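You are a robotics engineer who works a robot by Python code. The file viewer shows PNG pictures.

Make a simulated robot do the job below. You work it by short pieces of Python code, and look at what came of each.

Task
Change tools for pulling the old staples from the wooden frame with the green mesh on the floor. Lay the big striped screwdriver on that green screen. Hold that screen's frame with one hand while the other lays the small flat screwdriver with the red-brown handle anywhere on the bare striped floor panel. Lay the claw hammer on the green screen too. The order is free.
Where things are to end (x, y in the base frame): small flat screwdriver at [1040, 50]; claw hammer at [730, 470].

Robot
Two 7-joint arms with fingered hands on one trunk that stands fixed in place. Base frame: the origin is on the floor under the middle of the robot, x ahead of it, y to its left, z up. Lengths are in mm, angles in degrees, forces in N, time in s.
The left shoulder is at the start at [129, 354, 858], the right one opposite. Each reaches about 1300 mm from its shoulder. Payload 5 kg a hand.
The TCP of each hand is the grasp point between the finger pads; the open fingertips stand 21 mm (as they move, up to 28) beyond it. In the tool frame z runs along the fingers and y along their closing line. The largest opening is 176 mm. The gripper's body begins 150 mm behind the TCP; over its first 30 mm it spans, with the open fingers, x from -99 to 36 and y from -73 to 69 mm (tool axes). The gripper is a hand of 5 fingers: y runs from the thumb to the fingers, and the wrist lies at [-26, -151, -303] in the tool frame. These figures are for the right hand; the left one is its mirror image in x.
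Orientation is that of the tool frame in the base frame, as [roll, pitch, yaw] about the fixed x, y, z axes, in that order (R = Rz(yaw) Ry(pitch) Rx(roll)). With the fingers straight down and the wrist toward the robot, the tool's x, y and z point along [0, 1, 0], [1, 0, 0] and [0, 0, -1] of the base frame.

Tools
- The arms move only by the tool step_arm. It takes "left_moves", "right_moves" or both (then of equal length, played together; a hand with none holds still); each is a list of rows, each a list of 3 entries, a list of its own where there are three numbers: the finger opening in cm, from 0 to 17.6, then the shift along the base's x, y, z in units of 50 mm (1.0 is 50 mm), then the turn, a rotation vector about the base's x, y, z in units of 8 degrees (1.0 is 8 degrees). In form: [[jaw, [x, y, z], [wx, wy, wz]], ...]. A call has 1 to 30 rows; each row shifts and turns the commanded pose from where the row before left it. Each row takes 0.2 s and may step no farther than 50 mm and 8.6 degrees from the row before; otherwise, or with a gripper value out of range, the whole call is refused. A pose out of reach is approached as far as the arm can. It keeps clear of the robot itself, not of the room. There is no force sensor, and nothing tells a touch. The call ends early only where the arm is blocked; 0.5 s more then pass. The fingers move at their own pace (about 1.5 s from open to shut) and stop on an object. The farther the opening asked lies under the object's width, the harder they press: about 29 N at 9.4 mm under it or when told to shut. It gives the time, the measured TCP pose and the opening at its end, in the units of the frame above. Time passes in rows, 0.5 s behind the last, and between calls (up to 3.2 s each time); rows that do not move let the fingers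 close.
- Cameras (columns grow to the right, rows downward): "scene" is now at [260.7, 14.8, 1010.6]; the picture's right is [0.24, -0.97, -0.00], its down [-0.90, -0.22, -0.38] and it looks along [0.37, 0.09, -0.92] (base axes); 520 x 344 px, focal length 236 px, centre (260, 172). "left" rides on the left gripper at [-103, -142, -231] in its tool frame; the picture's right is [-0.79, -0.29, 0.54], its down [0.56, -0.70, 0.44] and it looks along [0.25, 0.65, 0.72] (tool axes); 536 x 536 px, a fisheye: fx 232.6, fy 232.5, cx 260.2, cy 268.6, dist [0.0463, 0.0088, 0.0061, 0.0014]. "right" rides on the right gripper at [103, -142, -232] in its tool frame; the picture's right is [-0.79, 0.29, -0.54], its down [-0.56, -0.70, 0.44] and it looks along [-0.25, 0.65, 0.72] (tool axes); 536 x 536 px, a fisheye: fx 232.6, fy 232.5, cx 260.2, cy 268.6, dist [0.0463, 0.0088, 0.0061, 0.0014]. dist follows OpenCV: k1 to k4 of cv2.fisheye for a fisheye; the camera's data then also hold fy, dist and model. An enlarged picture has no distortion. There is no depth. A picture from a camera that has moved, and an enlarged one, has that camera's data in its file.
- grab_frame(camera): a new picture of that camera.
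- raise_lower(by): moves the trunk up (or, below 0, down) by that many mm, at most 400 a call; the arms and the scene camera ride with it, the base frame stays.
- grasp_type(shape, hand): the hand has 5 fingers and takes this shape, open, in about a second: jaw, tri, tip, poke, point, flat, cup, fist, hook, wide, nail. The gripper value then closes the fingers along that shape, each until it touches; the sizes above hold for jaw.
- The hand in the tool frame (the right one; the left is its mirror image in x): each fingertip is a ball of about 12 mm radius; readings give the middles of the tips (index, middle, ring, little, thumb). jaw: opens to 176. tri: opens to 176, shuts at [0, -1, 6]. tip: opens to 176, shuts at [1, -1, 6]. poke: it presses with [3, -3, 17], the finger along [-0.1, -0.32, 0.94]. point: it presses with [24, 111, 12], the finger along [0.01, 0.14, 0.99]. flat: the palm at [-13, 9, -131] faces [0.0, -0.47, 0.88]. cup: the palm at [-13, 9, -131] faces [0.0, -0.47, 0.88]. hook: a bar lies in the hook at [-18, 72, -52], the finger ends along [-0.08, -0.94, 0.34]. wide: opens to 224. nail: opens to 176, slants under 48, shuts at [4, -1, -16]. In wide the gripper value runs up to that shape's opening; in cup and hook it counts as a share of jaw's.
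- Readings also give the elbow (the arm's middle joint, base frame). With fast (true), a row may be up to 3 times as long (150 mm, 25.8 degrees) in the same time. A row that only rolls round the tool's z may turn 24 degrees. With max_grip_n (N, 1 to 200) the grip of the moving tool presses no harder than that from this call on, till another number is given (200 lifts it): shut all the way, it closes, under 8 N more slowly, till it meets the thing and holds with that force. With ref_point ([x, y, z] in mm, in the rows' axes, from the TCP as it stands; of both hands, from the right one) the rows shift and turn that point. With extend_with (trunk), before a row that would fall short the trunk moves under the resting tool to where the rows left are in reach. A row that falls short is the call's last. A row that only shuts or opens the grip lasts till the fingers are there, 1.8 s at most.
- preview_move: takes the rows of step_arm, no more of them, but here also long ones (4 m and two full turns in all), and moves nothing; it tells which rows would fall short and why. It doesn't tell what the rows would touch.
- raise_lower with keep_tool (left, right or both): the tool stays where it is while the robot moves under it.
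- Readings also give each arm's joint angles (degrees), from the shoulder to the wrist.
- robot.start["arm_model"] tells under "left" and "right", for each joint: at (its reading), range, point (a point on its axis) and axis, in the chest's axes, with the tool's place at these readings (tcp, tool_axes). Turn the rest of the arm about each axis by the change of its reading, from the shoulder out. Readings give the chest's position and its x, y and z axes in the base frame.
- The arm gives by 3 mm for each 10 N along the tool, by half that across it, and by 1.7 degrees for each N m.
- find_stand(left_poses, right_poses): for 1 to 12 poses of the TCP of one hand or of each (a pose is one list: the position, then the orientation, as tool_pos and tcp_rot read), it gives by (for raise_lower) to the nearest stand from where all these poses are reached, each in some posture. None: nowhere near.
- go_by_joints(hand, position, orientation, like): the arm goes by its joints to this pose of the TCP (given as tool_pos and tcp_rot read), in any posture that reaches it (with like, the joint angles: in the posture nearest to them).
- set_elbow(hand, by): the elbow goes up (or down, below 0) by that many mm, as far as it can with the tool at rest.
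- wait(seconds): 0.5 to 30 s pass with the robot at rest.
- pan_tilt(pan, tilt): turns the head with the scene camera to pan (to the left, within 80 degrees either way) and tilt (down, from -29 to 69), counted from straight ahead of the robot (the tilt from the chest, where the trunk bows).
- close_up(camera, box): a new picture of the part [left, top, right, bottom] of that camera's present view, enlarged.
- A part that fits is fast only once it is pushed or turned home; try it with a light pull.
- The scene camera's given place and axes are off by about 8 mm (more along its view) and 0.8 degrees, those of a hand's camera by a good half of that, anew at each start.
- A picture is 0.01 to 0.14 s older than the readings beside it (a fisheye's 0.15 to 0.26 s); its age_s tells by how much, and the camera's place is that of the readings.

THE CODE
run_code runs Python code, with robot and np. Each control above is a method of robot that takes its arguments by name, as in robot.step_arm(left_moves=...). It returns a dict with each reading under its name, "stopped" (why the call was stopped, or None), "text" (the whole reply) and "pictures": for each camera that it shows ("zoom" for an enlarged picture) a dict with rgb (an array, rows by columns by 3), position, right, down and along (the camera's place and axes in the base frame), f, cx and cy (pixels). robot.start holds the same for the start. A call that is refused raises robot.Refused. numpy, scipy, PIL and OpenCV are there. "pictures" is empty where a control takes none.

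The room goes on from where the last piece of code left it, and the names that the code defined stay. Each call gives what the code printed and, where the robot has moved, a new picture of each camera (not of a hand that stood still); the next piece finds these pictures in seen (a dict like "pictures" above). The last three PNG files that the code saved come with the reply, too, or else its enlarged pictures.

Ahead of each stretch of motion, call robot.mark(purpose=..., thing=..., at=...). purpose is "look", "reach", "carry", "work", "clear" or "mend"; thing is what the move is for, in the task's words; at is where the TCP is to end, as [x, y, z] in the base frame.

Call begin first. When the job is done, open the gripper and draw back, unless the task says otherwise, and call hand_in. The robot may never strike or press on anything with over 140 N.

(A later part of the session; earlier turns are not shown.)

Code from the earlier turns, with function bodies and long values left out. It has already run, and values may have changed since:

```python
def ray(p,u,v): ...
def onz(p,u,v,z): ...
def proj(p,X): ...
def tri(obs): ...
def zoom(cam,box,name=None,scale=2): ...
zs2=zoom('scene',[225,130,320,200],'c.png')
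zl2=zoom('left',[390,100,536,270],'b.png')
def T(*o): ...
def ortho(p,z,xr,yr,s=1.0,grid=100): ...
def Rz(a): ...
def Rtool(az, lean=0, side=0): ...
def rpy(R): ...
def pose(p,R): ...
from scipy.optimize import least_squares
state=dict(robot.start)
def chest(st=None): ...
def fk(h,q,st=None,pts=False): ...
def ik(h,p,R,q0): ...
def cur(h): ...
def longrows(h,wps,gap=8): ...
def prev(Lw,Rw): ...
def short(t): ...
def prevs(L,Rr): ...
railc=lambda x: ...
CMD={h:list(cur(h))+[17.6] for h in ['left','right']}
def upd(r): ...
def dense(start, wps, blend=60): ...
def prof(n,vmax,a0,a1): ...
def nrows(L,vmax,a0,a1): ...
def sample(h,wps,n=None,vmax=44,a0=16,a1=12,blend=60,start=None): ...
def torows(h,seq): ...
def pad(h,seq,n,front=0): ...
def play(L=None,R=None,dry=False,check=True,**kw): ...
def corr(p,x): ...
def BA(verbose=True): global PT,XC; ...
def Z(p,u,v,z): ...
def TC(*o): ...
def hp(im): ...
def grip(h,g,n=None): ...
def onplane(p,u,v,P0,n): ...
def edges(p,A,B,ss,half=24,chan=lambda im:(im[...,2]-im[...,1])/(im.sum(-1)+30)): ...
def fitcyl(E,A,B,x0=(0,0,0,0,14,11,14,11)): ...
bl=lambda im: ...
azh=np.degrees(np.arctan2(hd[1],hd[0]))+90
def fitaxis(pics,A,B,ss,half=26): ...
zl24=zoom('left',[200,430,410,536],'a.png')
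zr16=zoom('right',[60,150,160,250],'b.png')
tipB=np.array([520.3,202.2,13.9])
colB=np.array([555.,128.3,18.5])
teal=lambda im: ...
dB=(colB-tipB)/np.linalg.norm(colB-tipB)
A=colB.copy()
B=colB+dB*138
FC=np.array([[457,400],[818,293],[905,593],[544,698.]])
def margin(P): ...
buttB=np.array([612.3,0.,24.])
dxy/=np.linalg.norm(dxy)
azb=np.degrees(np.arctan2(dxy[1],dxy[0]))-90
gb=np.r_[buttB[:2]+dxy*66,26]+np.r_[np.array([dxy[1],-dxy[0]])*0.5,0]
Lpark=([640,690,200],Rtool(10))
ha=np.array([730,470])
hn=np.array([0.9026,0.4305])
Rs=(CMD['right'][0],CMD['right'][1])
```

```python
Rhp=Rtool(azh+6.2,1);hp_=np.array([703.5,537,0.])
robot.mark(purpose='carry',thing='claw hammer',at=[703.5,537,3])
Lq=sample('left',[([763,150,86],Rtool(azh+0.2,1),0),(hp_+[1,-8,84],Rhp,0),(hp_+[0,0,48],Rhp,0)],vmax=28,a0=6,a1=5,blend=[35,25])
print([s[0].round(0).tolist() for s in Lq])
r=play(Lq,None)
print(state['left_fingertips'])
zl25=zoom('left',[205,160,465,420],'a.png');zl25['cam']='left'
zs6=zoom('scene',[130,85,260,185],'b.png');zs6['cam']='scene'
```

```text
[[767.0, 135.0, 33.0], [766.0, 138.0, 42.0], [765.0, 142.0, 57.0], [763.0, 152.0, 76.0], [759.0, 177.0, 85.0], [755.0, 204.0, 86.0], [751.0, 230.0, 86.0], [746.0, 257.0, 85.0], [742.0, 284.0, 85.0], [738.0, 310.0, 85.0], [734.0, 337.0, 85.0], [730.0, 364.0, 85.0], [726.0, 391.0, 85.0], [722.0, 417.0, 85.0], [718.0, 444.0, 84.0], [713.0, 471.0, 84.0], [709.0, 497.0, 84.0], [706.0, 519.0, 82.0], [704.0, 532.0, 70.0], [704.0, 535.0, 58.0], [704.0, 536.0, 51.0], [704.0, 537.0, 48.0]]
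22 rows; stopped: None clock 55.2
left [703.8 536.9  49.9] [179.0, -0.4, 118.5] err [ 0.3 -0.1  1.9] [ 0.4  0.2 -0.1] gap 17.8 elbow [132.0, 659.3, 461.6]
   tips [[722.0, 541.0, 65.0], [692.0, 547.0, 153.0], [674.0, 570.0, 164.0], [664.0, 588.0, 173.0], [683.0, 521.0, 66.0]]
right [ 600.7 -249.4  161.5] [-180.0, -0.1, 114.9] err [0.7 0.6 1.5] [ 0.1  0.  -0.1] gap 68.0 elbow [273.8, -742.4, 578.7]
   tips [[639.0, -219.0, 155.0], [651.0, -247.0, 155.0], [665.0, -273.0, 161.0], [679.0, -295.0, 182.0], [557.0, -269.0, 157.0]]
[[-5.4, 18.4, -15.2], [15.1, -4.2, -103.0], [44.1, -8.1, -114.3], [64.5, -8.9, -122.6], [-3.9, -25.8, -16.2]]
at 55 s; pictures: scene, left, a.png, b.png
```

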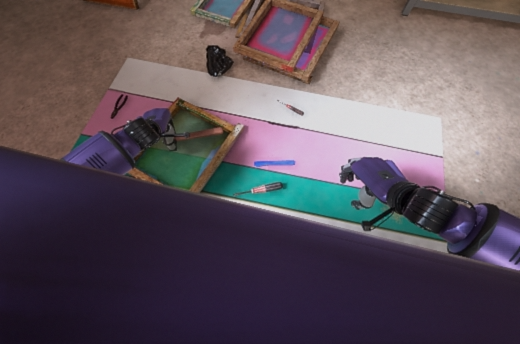

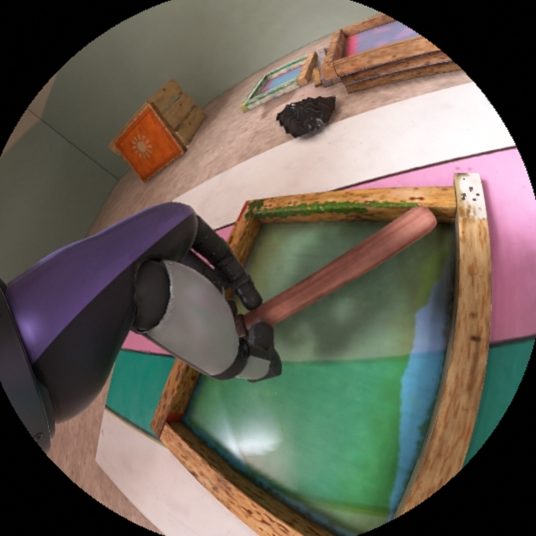

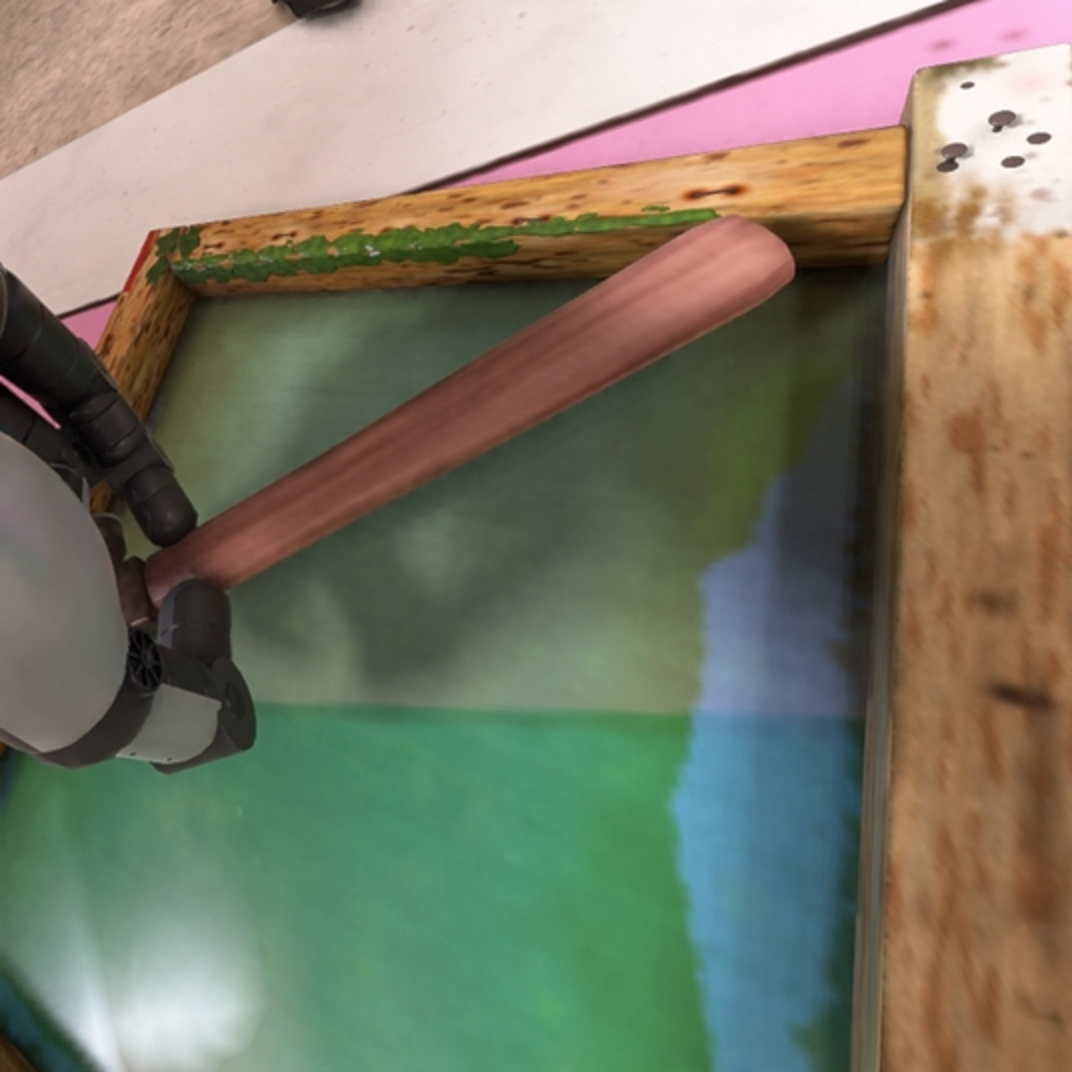

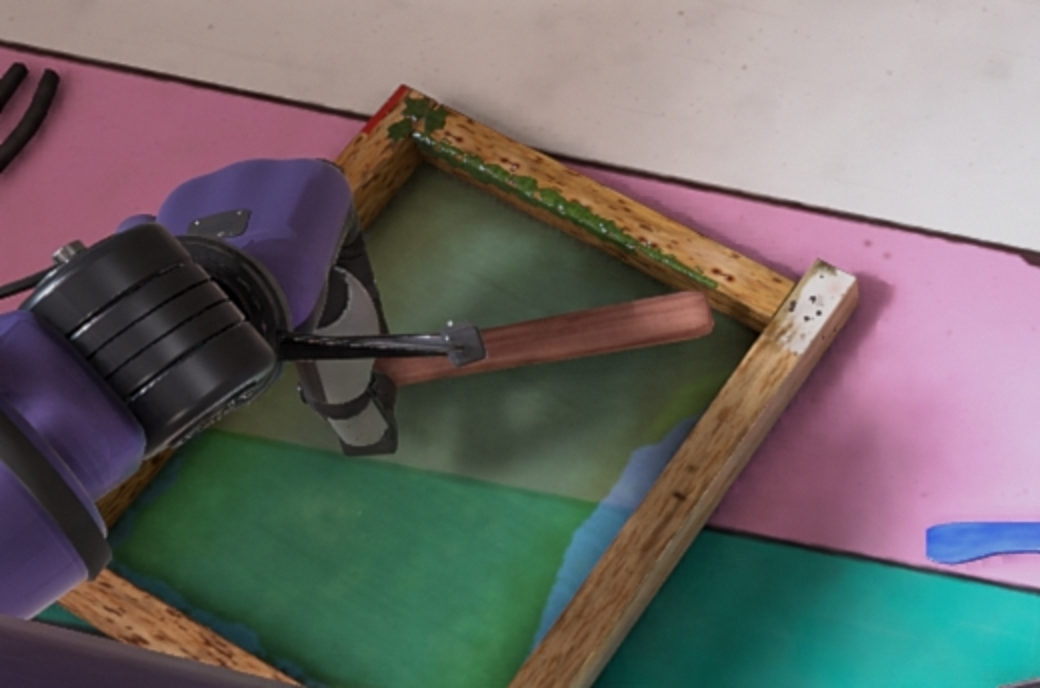

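```python
zl25['cam']='left';zs6['cam']='scene'
for a,b in [((735,216),(703,294)),((795,270),(713,327)),((768,238),(711,310))]:
    X,e=TC((zl25,*a),(zs6,*b));print(X,e,margin(X))
print('corner',Z(zl25,886,264,8),Z(zl25,905,200,40),'dot',Z(zl25,967,85,41.3))
```

```text
[808.7 336.3  64.6] [0.5, 0.5] [ 38.9  21.  273.4 355.5]
[790.6 325.3  54.5] [0.8, 0.8] [ 23.2  35.3 289.  341.2]
[801.4 329.4  58.6] [0.3, 0.3] [ 30.2  26.1 282.  350.4]
corner [816.9 291.5   8. ] [817.1 291.7  40. ] dot [855.1 267.6  41.3]
at 55 s; pictures: none, as the robot has not moved
```

```python
Lq=sample('left',[(hp_+[0,0,2.0],Rhp,0)],vmax=16,a0=7,a1=3.5)
Lq+=[(Lq[-1][0],Rhp,4.4)]
r=play(Lq,None)
print(state['left_fingertips'])
zl26=zoom('left',[205,160,465,420],'a.png');zl26['cam']='left'
```

```text
7 rows; stopped: None clock 58.1
left [703.3 536.1   4. ] [178.9, -0.3, 118.4] err [-0.2 -0.9  2. ] [ 0.3  0.1 -0.2] gap 46.3 elbow [133.4, 640.5, 445.2]
   tips [[735.0, 551.0, 18.0], [689.0, 545.0, 87.0], [671.0, 568.0, 102.0], [659.0, 585.0, 113.0], [672.0, 517.0, 20.0]]
right [ 600.6 -249.4  161.5] [-180.0, -0.1, 114.9] err [0.6 0.6 1.5] [ 0.1  0.  -0.1] gap 68.0 elbow [273.8, -742.4, 578.7]
   tips [[639.0, -219.0, 155.0], [651.0, -247.0, 155.0], [665.0, -273.0, 161.0], [679.0, -295.0, 182.0], [557.0, -269.0, 157.0]]
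[[-2.0, 35.3, -13.8], [15.1, -6.8, -83.0], [44.4, -11.4, -97.9], [64.4, -13.8, -109.1], [-2.2, -36.4, -17.2]]
at 58 s; pictures: scene, left, a.png
```

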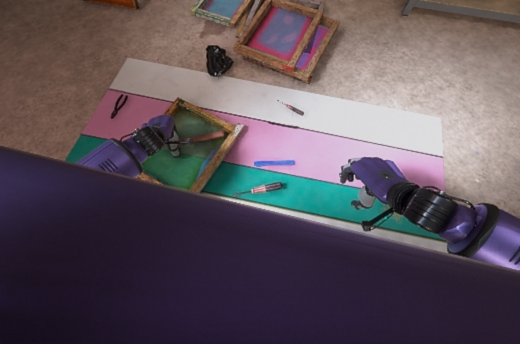

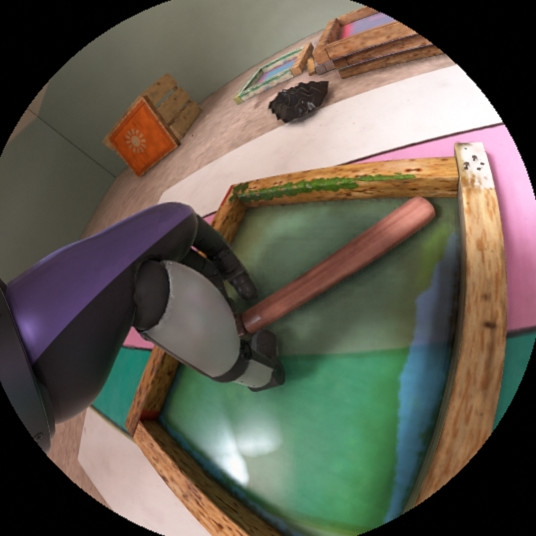

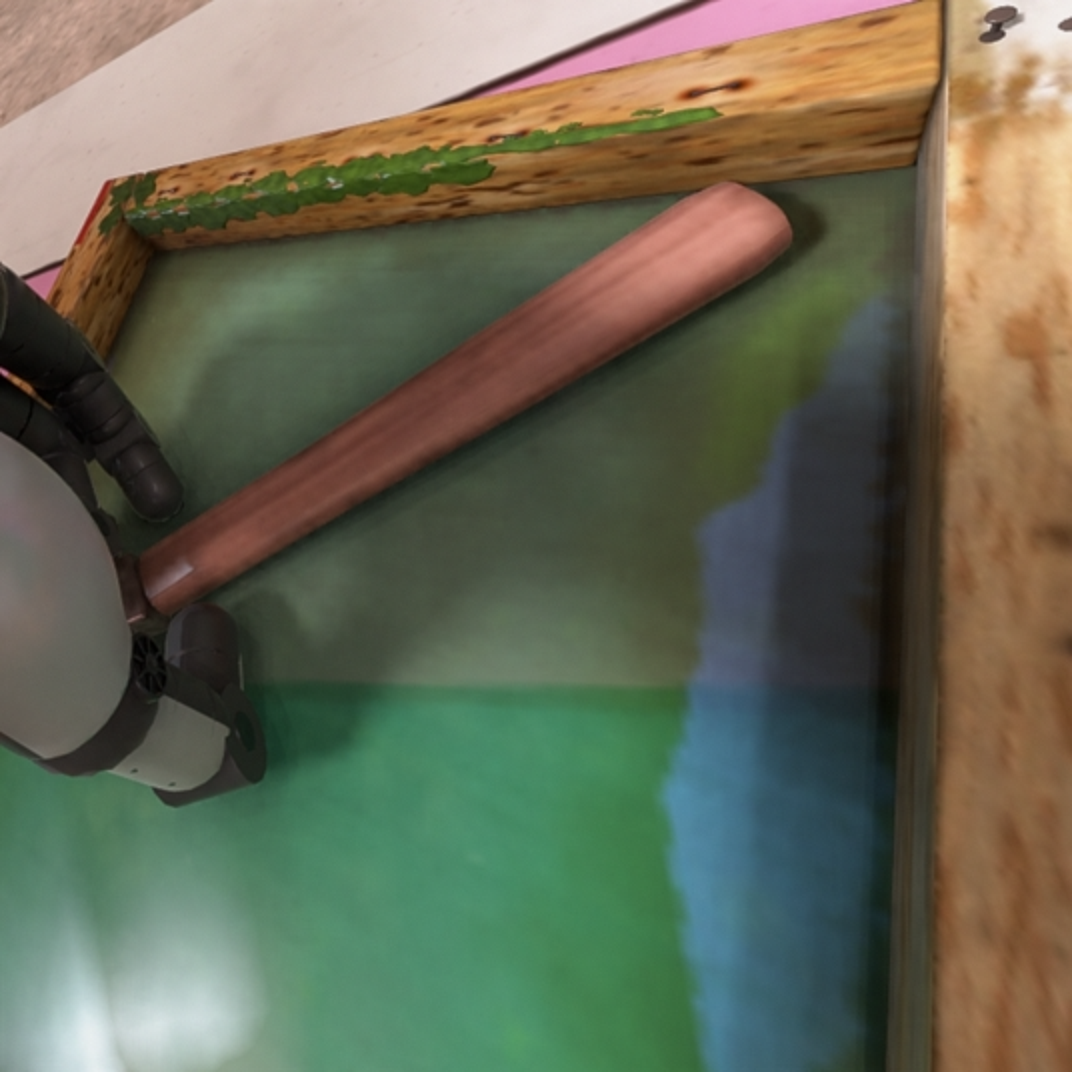

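```python
Rb=Rtool(azb,1);pb=np.r_[buttB[:2]+dxy*(81+3),0];print(pb)
robot.mark(purpose='reach',thing='big striped screwdriver',at=[float(pb[0]),float(pb[1]),2])
Lq=sample('left',[(hp_+[0,-3,78],Rhp,4.6),(pb+[6,15,85],Rb,4.6),(pb+[0,0,48],Rb,4.6)],a0=11,a1=8,blend=[35,35])
print([s[0].round(0).tolist() for s in Lq])
print(prevs([(s[0],s[1]) for s in Lq[2::3]]+[(pb+[0,0,1.5],Rb)],[Rs]*(len(Lq[2::3])+1)))
r=play(Lq,None)
zl27=zoom('left',[205,255,385,435],'a.png');zl27['cam']='left'
zr17=zoom('right',[60,130,170,240],'b.png');zr17['cam']='right'
zs7=zoom('scene',[125,85,255,195],'c.png');zs7['cam']='scene'
```

```text
[577.51206587  76.45782915   0.        ]
[[704.0, 537.0, 9.0], [704.0, 536.0, 27.0], [703.0, 534.0, 54.0], [697.0, 508.0, 78.0], [686.0, 469.0, 79.0], [675.0, 429.0, 80.0], [664.0, 389.0, 80.0], [654.0, 350.0, 81.0], [643.0, 310.0, 82.0], [632.0, 271.0, 82.0], [621.0, 231.0, 83.0], [611.0, 191.0, 83.0], [600.0, 152.0, 84.0], [591.0, 119.0, 84.0], [584.0, 94.0, 78.0], [580.0, 83.0, 63.0], [578.0, 78.0, 52.0], [578.0, 76.0, 48.0]]
every row is in reach
18 rows; stopped: None clock 63.4
left [575.1  77.2  49.3] [179.1, -0.1, 114.4] err [-2.4  0.7  1.3] [ 0.   0.1 -0.1] gap 46.3 elbow [238.7, 463.7, 384.5]
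   tips [[608.0, 90.0, 64.0], [562.0, 87.0, 132.0], [545.0, 110.0, 147.0], [534.0, 129.0, 158.0], [542.0, 60.0, 64.0]]
right [ 600.7 -249.4  161.6] [179.9, -0.1, 114.9] err [0.7 0.6 1.6] [ 0.1 -0.  -0.1] gap 68.0 elbow [273.8, -742.4, 578.7]
   tips [[639.0, -219.0, 155.0], [651.0, -247.0, 155.0], [665.0, -273.0, 161.0], [679.0, -295.0, 182.0], [557.0, -269.0, 157.0]]
at 63 s; pictures: scene, left, a.png, b.png, c.png
```

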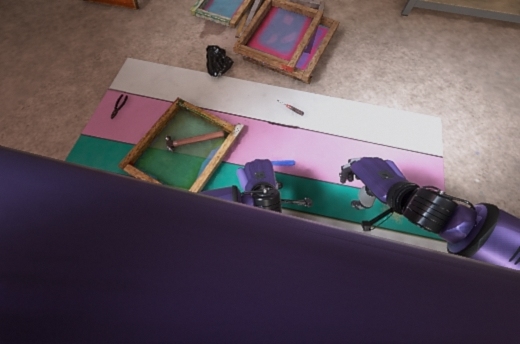

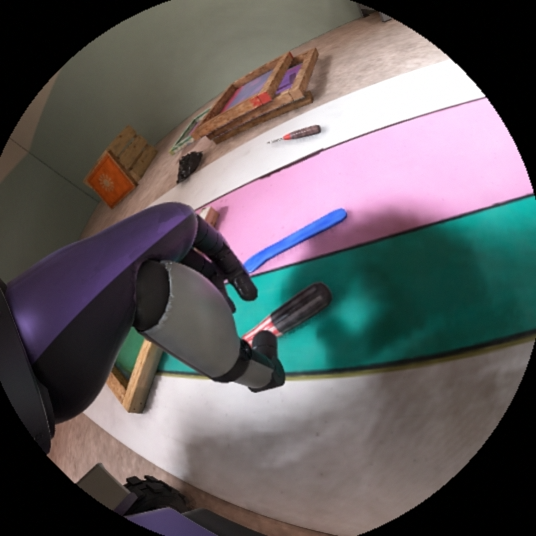

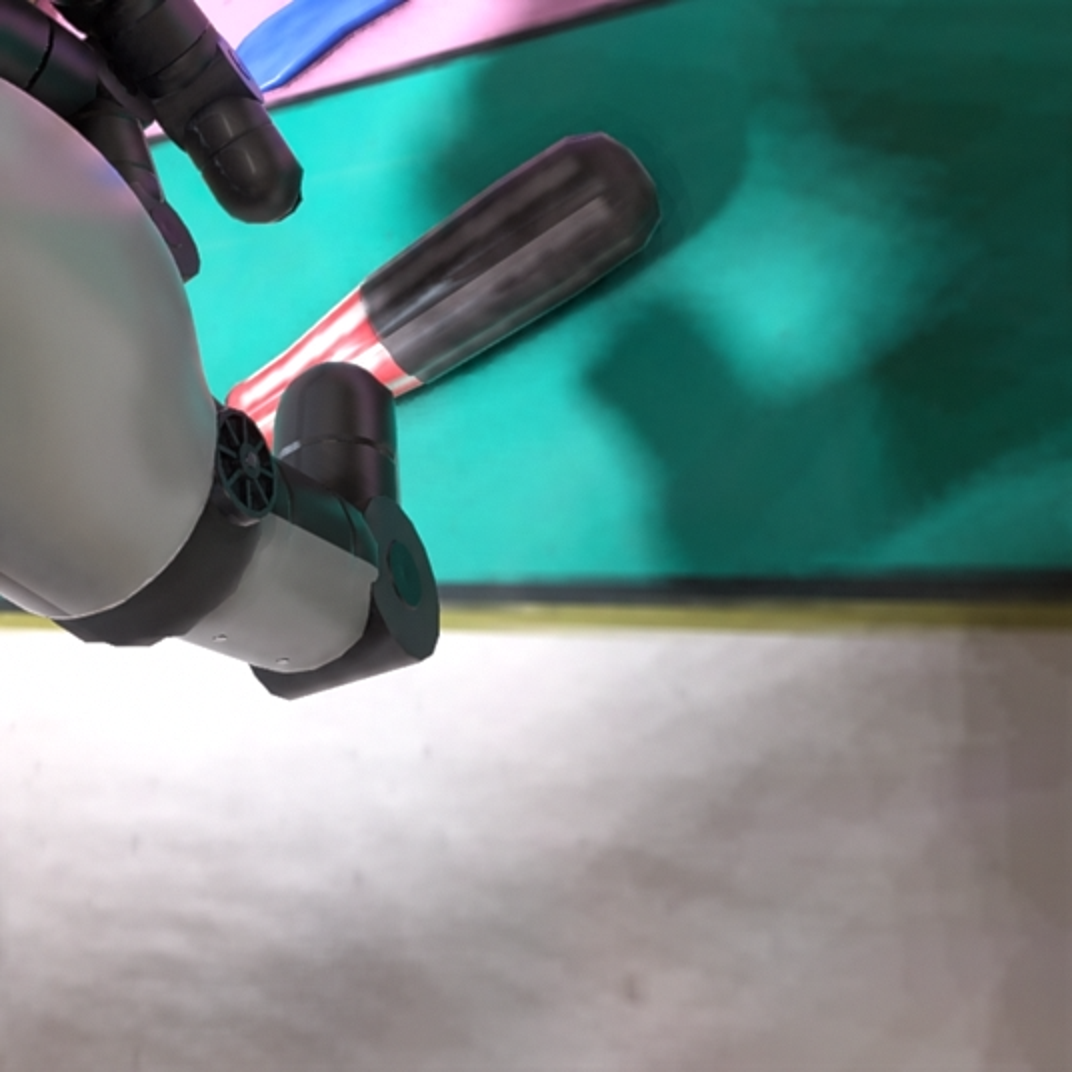

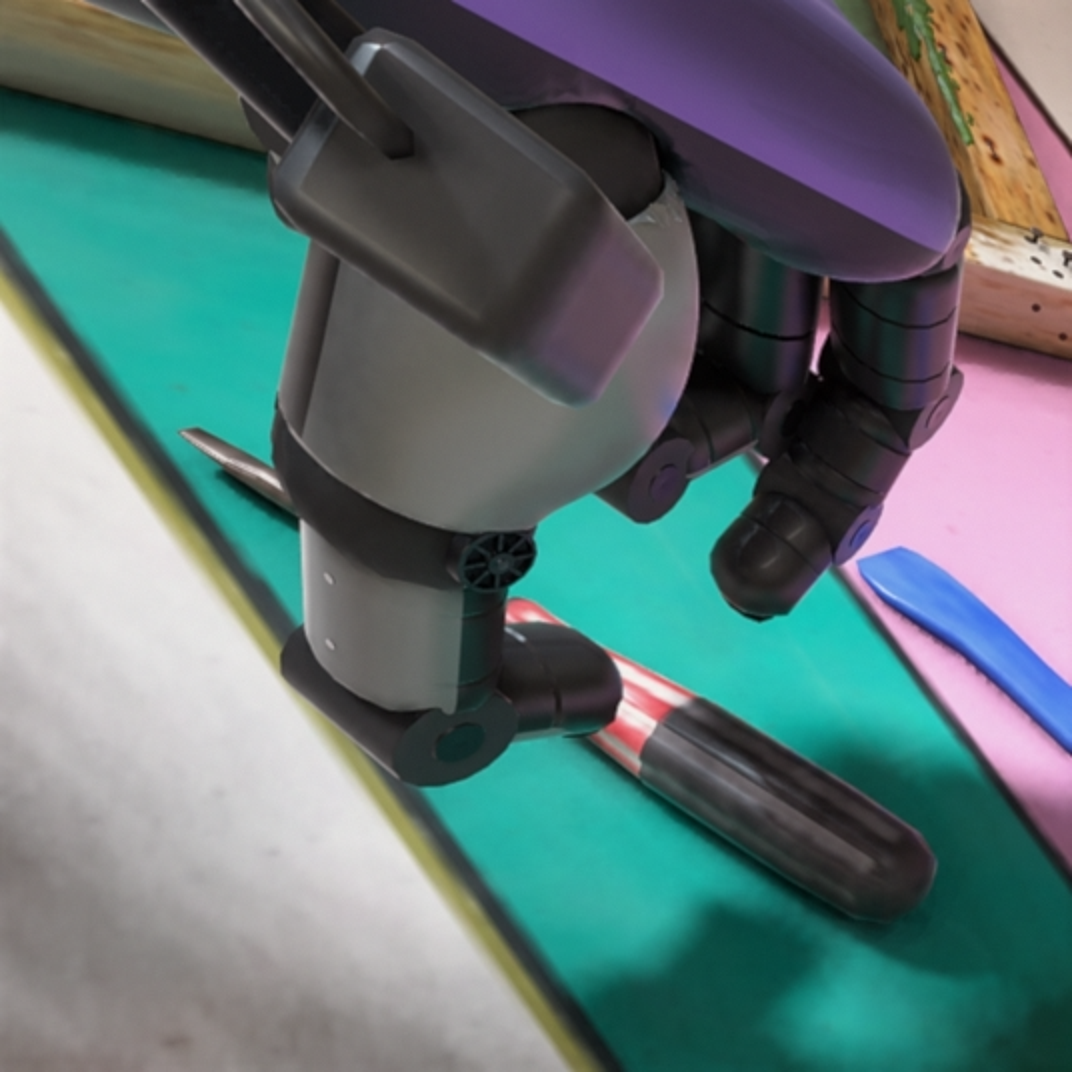

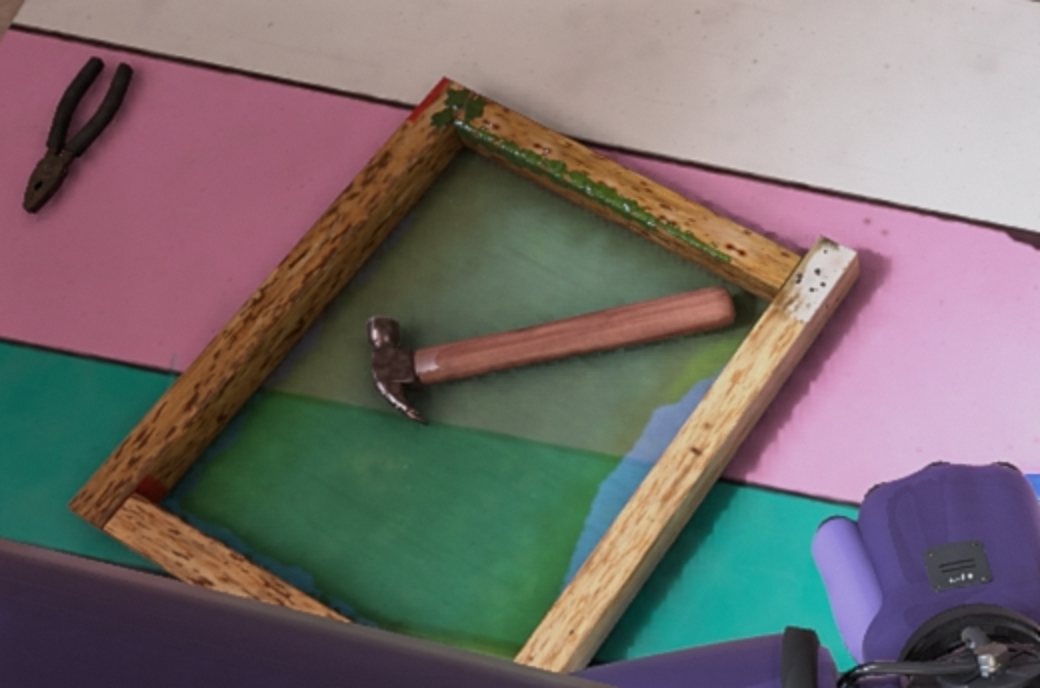

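```python
zl27['cam']='left';zr17['cam']='right';zs7['cam']='scene'
h0=Z(zs7,372,375,22);h1=Z(zs7,735,306,19);print('hammer',h0,h1,(h0+h1)/2,'claw',Z(zs7,426,424,20))
Cc=np.array([582.,69.2,21.1]);Cb=np.array([601.9,26.3,23.])
print([(x[2],round(float(x[3]),1)) for x in edges(zl27,Cc,Cb,[5,20,40],half=26,chan=teal)])
Lq=sample('left',[(pb+[2.2,0,1.5],Rb,4.6)],a0=11,a1=5,vmax=22)
r=play(Lq,None)
r=grip('left',0,20)
zl28=zoom('left',[205,245,345,385],'a.png');zl28['cam']='left'
zr18=zoom('right',[60,140,170,250],'b.png');zr18['cam']='right'
```

```text
hammer [681.7 578.2  22. ] [805.4 328.6  19. ] [743.55 453.4   20.5 ] claw [653.  524.1  20. ]
[(5, -17.0), (5, 16.5), (20, -17.5), (20, 17.2), (40, -18.0), (40, 17.9)]
5 rows; stopped: None clock 65.5
left [579.4  75.8   4.7] [179.1, 0.0, 114.4] err [-0.3 -0.7  3.2] [-0.   0.1 -0.1] gap 46.3 elbow [329.5, 475.6, 413.0]
   tips [[612.0, 87.0, 19.0], [566.0, 86.0, 88.0], [549.0, 109.0, 102.0], [538.0, 128.0, 113.0], [547.0, 59.0, 20.0]]
right [ 600.5 -249.4  161.5] [-180.0, -0.1, 114.9] err [0.5 0.6 1.5] [ 0.1  0.  -0.1] gap 68.0 elbow [270.7, -743.3, 578.4]
   tips [[639.0, -219.0, 155.0], [651.0, -247.0, 155.0], [664.0, -273.0, 161.0], [679.0, -295.0, 182.0], [557.0, -269.0, 157.0]]
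left stopped None [579.3  76.    4.3] [179.1, 0.0, 114.4] err [-0.4 -0.5  2.8] gap 21.8 [[-3.6, 21.7, -14.6], [14.9, -7.2, -94.1], [42.9, -12.0, -106.2], [63.6, -11.7, -116.4], [-2.7, -27.4, -17.0]]
at 67 s; pictures: scene, left, a.png, b.png
```

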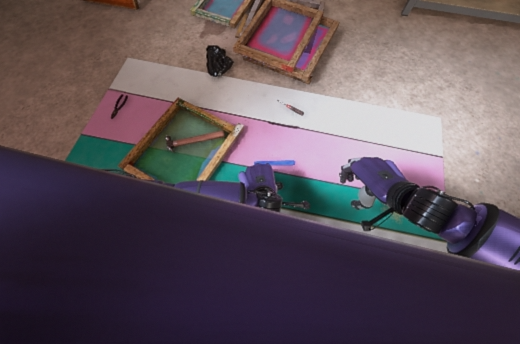

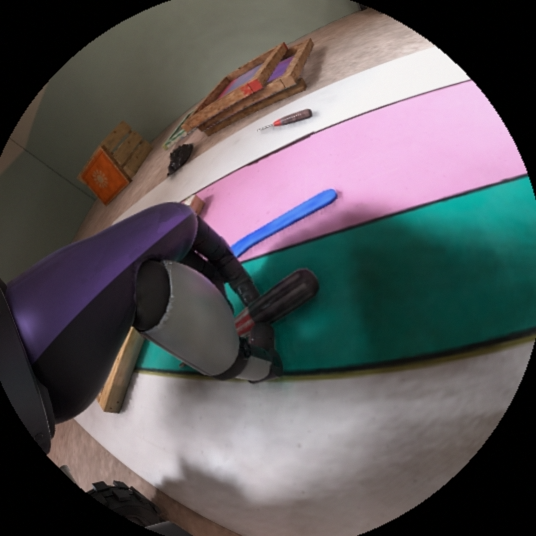

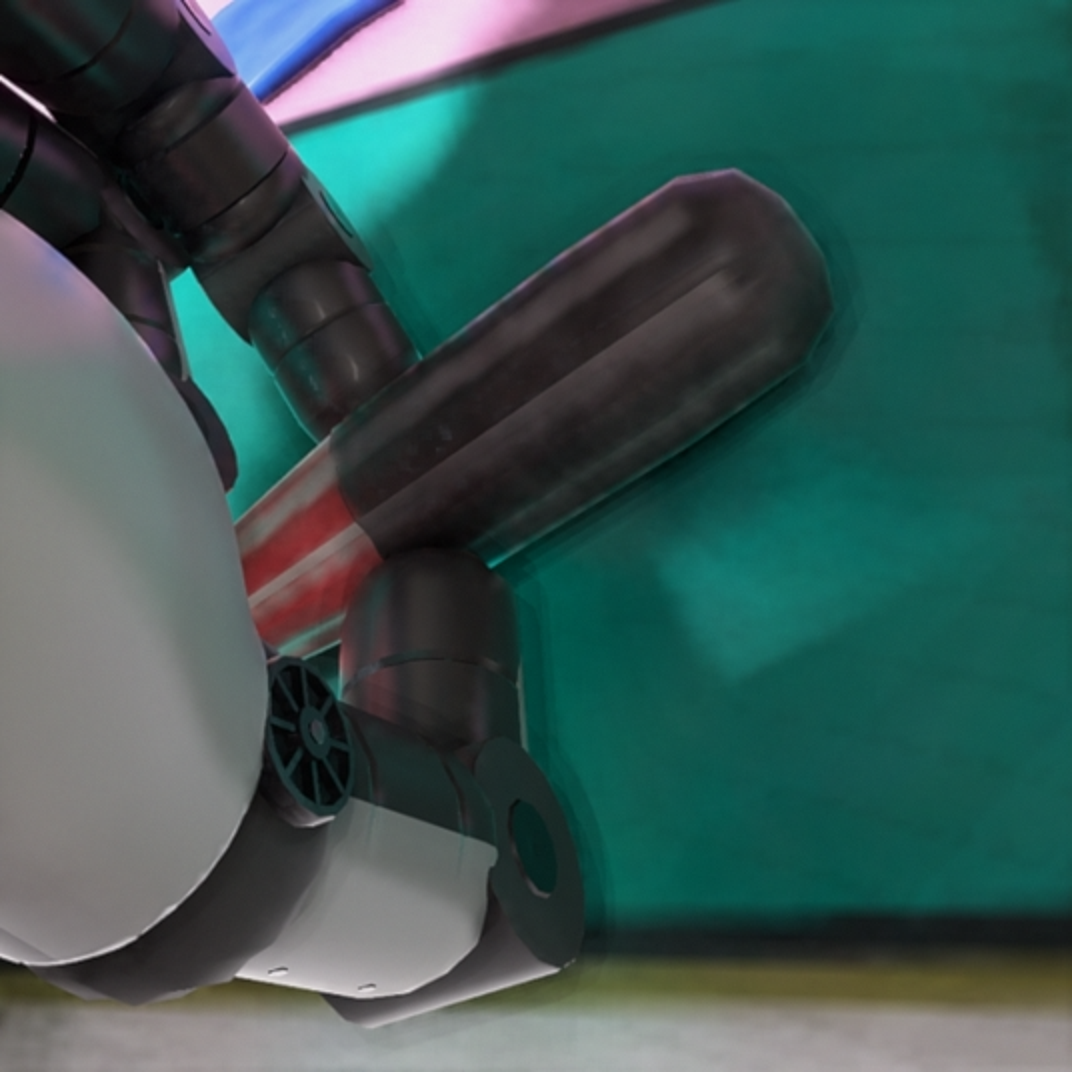

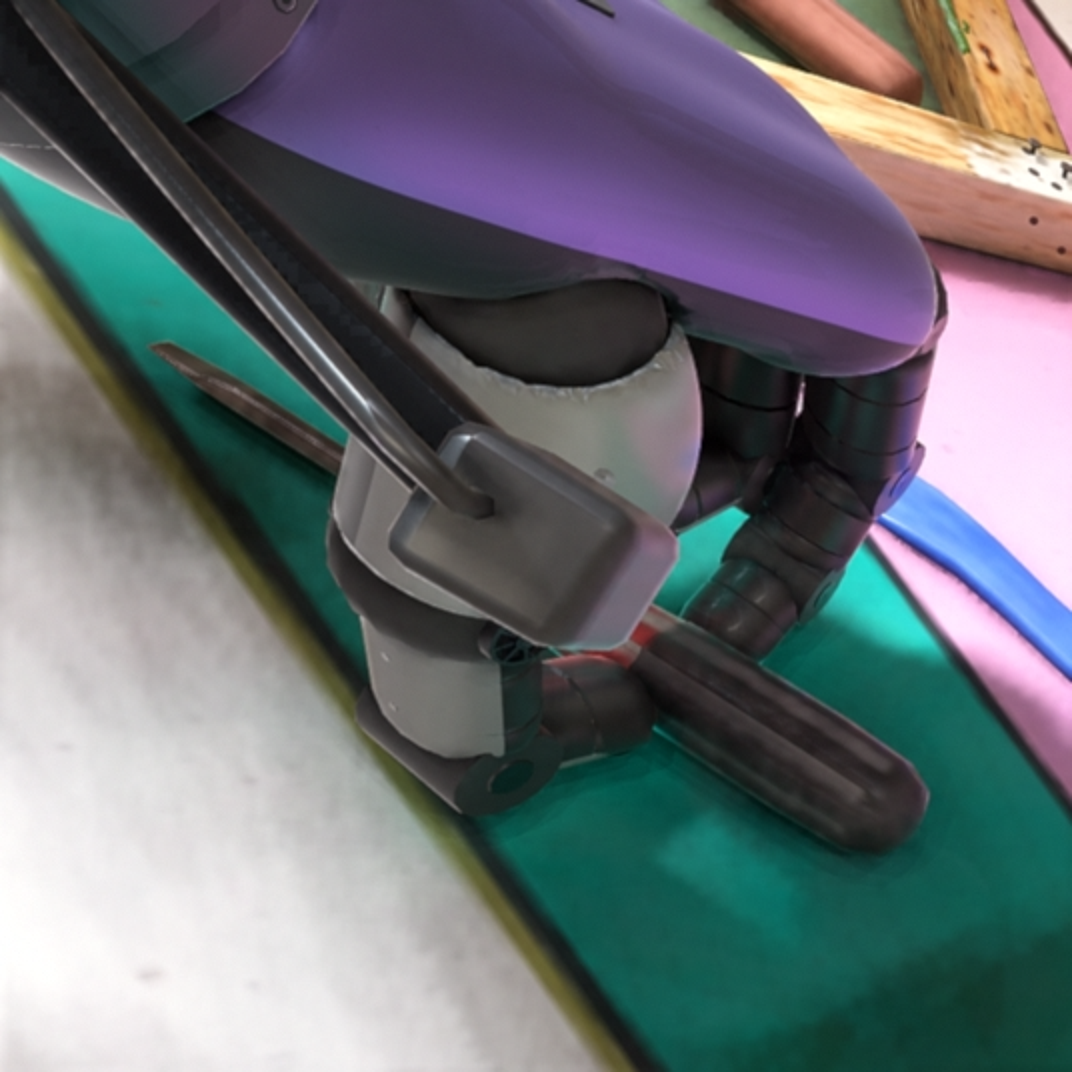

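```python
robot.mark(purpose='carry',thing='big striped screwdriver',at=[612,478,3])
p0=CMD['left'][0]
r=play([(p0+[0,0,d],Rb,0.0) for d in (3,9,17,25,33,41)],None)
print(state['left_fingertips'])
zl29=zoom('left',[205,245,345,385],'a.png');zl29['cam']='left'
zr19=zoom('right',[50,125,170,245],'b.png');zr19['cam']='right'
```

```text
6 rows; stopped: None clock 68.9
left [579.2  77.9  45.8] [179.1, 0.0, 114.4] err [-0.5  1.4  3.3] [-0.   0.1 -0.1] gap 21.1 elbow [334.1, 487.4, 423.5]
   tips [[601.0, 83.0, 60.0], [567.0, 89.0, 147.0], [552.0, 114.0, 160.0], [542.0, 132.0, 170.0], [555.0, 64.0, 62.0]]
right [ 600.6 -249.4  161.4] [-180.0, -0.1, 114.9] err [0.6 0.6 1.4] [ 0.1  0.  -0.1] gap 68.0 elbow [273.5, -744.5, 579.2]
   tips [[639.0, -219.0, 154.0], [651.0, -247.0, 155.0], [665.0, -273.0, 161.0], [679.0, -295.0, 182.0], [557.0, -269.0, 157.0]]
[[-4.6, 21.7, -13.8], [14.8, -4.7, -101.1], [44.3, -8.1, -113.9], [64.7, -9.1, -124.0], [-2.7, -27.4, -17.0]]
at 69 s; pictures: scene, left, a.png, b.png
```

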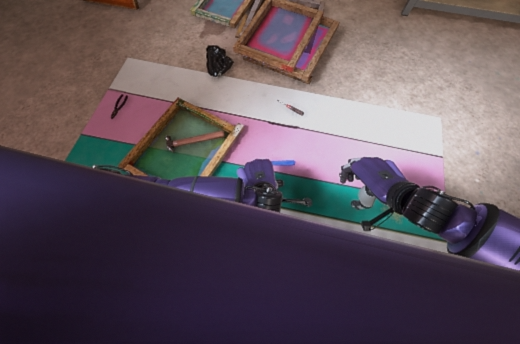

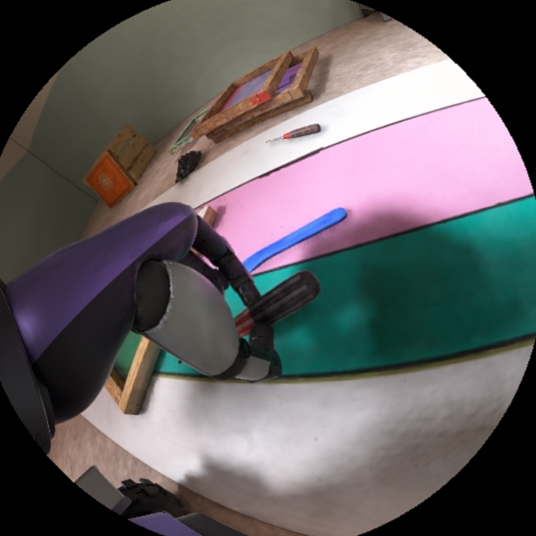

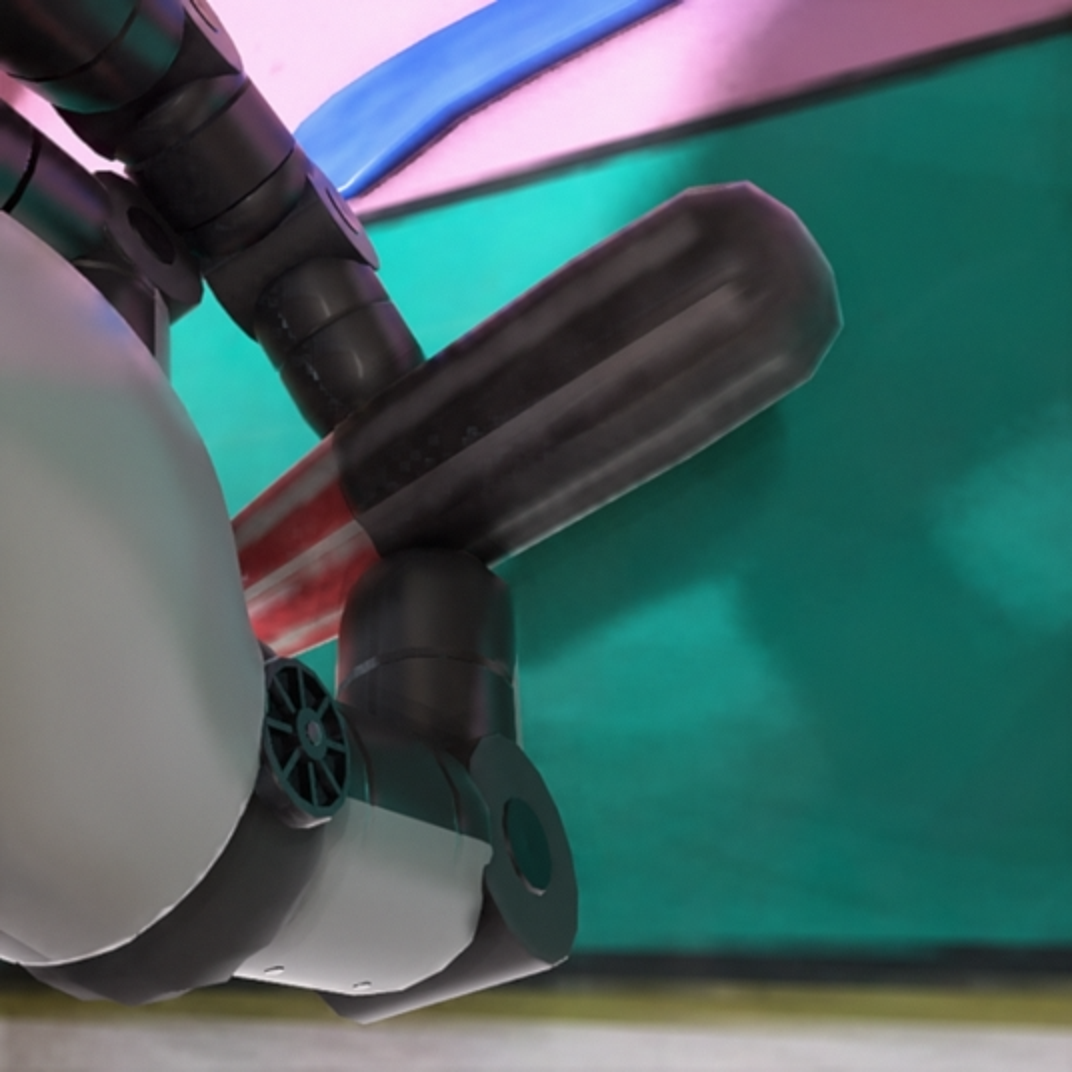

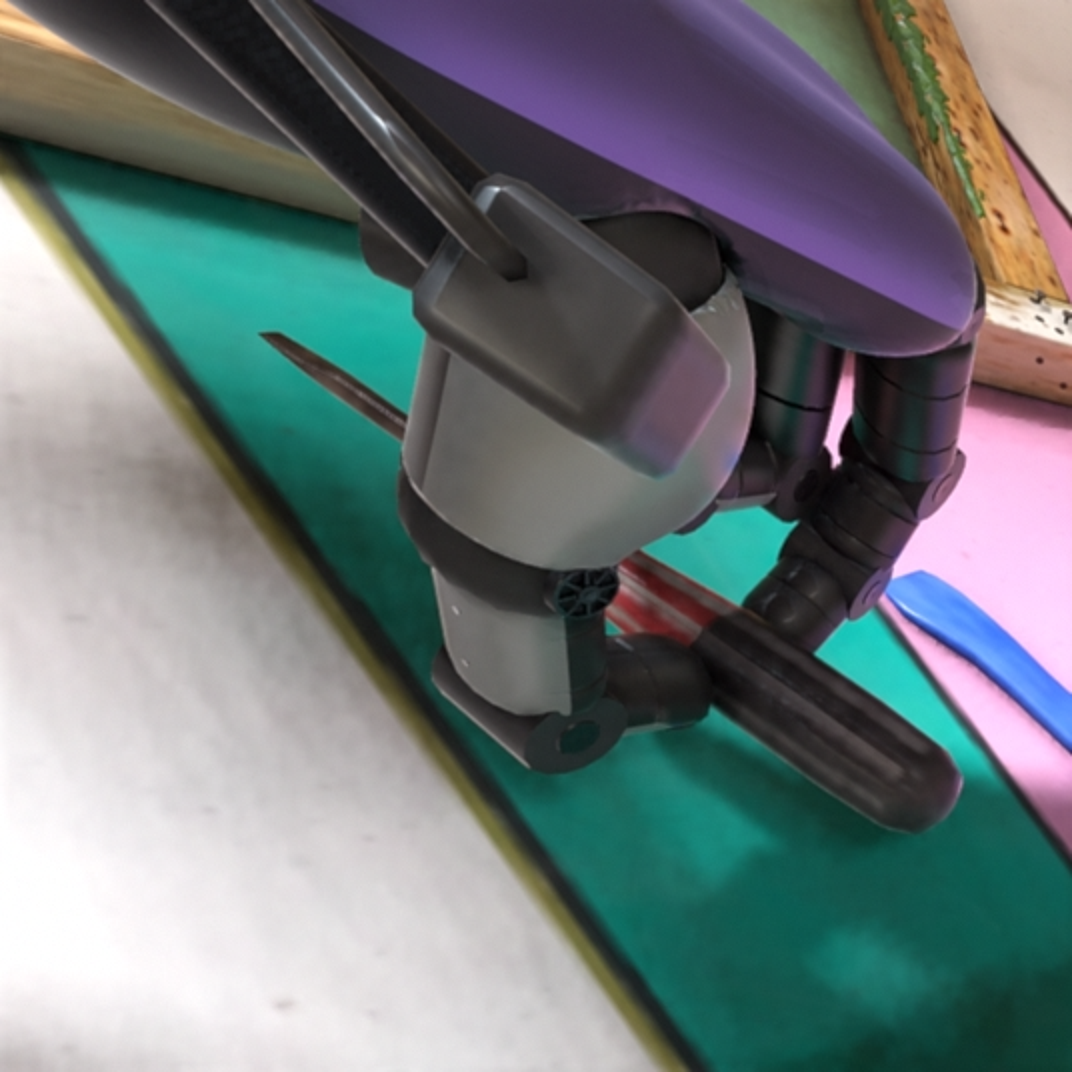

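```python
pf=np.array([606,466,0.]);Rf=Rtool(azb,1)
x=Rf[:2,0];print(margin(pf[:2]+139*x),margin(pf[:2]-84*x),margin(pf[:2]-90*Rf[:2,1]))
Lq=sample('left',[([581,105,82],Rb,0),(pf+[0,-4,80],Rf,0),(pf+[0,0,2.5],Rf,0)],vmax=32,a0=8,a1=4,blend=[25,28])
print([s[0].round(0).tolist() for s in Lq])
r=play(Lq,None)
print(state['left_fingertips'])
zl30=zoom('left',[165,215,385,435],'a.png');zl30['cam']='left'
```

```text
[210.6 342.3 100.   33.8] [ 42.2 197.1 269.2 179.4] [ 46.6 320.1 264.1  56.4]
[[580.0, 80.0, 47.0], [580.0, 87.0, 57.0], [581.0, 101.0, 73.0], [583.0, 127.0, 82.0], [585.0, 158.0, 82.0], [587.0, 189.0, 82.0], [589.0, 220.0, 81.0], [591.0, 250.0, 81.0], [593.0, 281.0, 81.0], [595.0, 312.0, 81.0], [598.0, 342.0, 81.0], [600.0, 373.0, 80.0], [602.0, 404.0, 80.0], [604.0, 433.0, 80.0], [606.0, 456.0, 72.0], [606.0, 463.0, 52.0], [606.0, 464.0, 35.0], [606.0, 465.0, 21.0], [606.0, 466.0, 11.0], [606.0, 466.0, 5.0], [606.0, 466.0, 3.0]]
21 rows; stopped: None clock 73.3
left [604.5 467.    5.1] [179.0, -0.2, 114.5] err [-1.5  1.   2.6] [0.2 0.1 0. ] gap 20.9 elbow [251.1, 749.1, 574.0]
   tips [[626.0, 472.0, 19.0], [593.0, 477.0, 106.0], [577.0, 503.0, 119.0], [568.0, 521.0, 129.0], [582.0, 453.0, 21.0]]
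right [ 600.6 -249.3  161.7] [179.9, -0.1, 114.9] err [0.6 0.7 1.7] [ 0.1 -0.  -0.1] gap 68.0 elbow [273.0, -742.7, 578.2]
   tips [[639.0, -219.0, 155.0], [651.0, -247.0, 155.0], [665.0, -273.0, 161.0], [679.0, -295.0, 183.0], [557.0, -269.0, 157.0]]
[[-4.5, 21.9, -13.6], [14.8, -4.7, -101.1], [44.3, -8.1, -113.9], [64.7, -9.1, -124.0], [-3.5, -25.9, -16.3]]
at 73 s; pictures: scene, left, a.png
```

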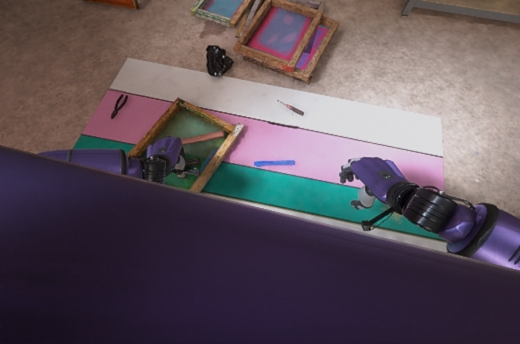

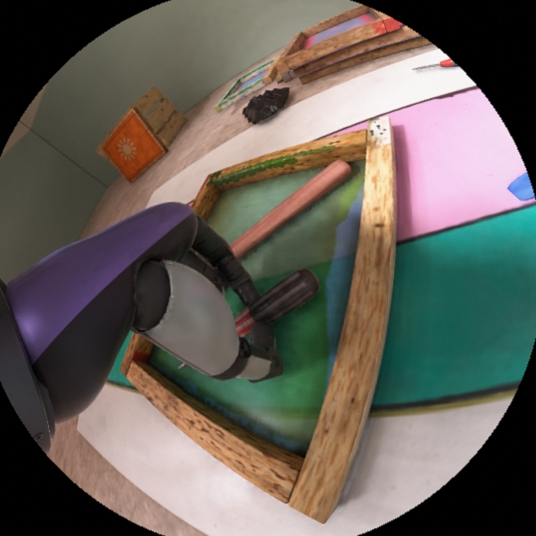

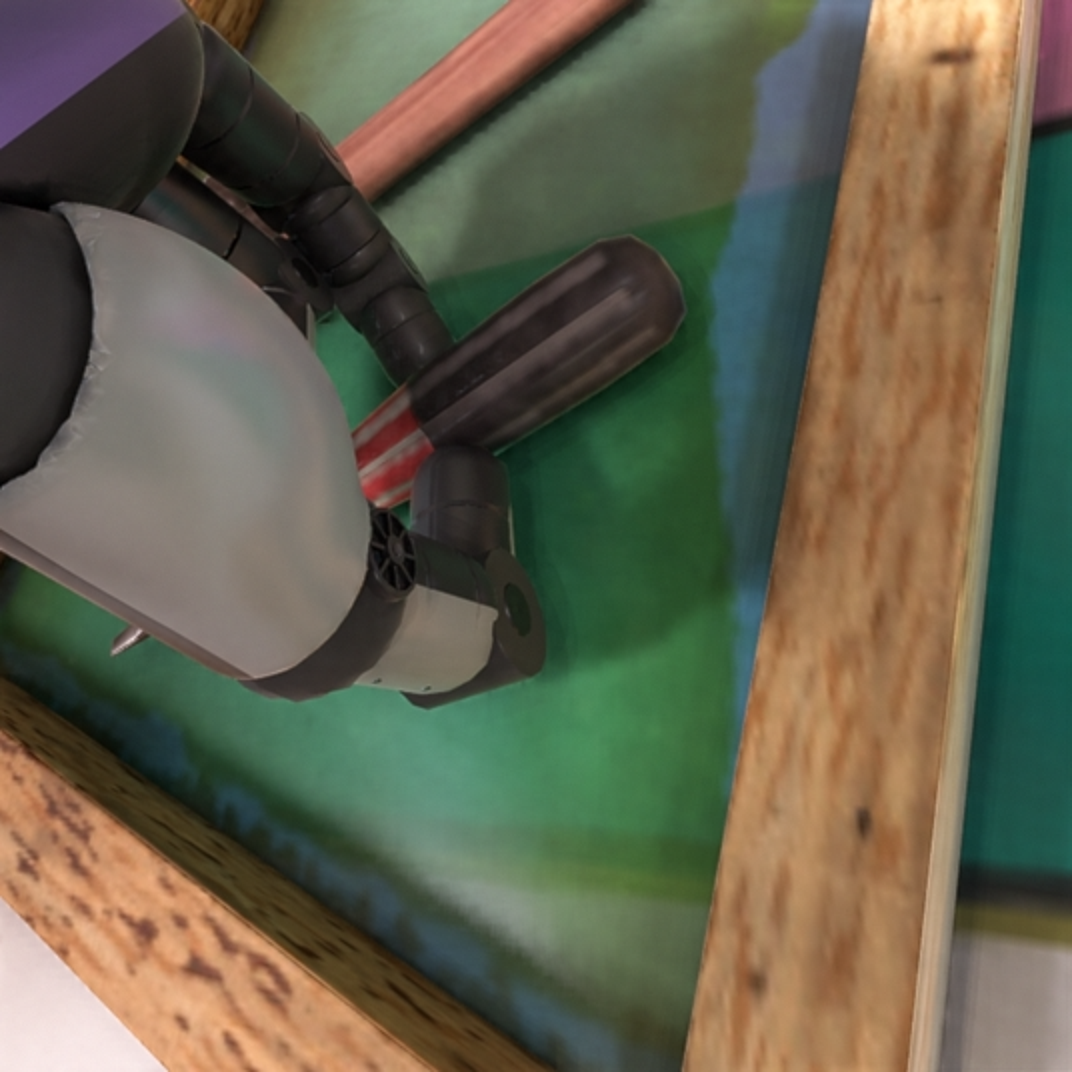

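```python
robot.mark(purpose='clear',thing='big striped screwdriver',at=[570,620,230])
p0=CMD['left'][0]+[0,0,-1]
r=play([(p0,Rf,0.0),(p0,Rf,4.7)],None)
Lq=sample('left',[(p0+[0,0,70],Rf,4.7),([570,620,230],Rtool(5),9.0)],a0=9,a1=12,vmax=40,blend=30)
r=play(Lq,None)
zs8=zoom('scene',[110,85,320,210],'a.png');zs8['cam']='scene'
zl31=zoom('left',[250,150,480,400],'b.png');zl31['cam']='left'
```

```text
2 rows; stopped: None clock 75.0
left [604.3 466.8   5. ] [179.0, -0.2, 114.5] err [-1.7  0.8  3.5] [0.2 0.1 0. ] gap 48.1 elbow [249.3, 744.9, 574.8]
   tips [[638.0, 480.0, 21.0], [591.0, 477.0, 88.0], [574.0, 500.0, 104.0], [562.0, 518.0, 114.0], [571.0, 450.0, 22.0]]
right [ 600.5 -249.4  161.5] [-180.0, -0.1, 114.9] err [0.5 0.6 1.5] [ 0.1  0.  -0.1] gap 68.0 elbow [273.0, -742.7, 578.2]
   tips [[639.0, -219.0, 155.0], [651.0, -247.0, 155.0], [664.0, -273.0, 161.0], [679.0, -295.0, 182.0], [557.0, -269.0, 157.0]]
11 rows; stopped: None clock 77.7
left [570.  620.1 232.1] [179.9, 0.0, 94.9] err [0.  0.1 2.1] [ 0.  -0.1 -0.1] gap 88.2 elbow [145.1, 855.5, 847.4]
   tips [[626.0, 626.0, 225.0], [562.0, 634.0, 315.0], [555.0, 662.0, 330.0], [550.0, 682.0, 339.0], [511.0, 615.0, 226.0]]
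right [ 600.5 -249.4  161.4] [-180.0, -0.1, 114.9] err [0.5 0.6 1.4] [ 0.1  0.  -0.1] gap 68.0 elbow [271.2, -743.0, 574.8]
   tips [[639.0, -219.0, 154.0], [651.0, -247.0, 155.0], [664.0, -273.0, 161.0], [679.0, -295.0, 182.0], [557.0, -269.0, 157.0]]
at 78 s; pictures: scene, left, a.png, b.png
```

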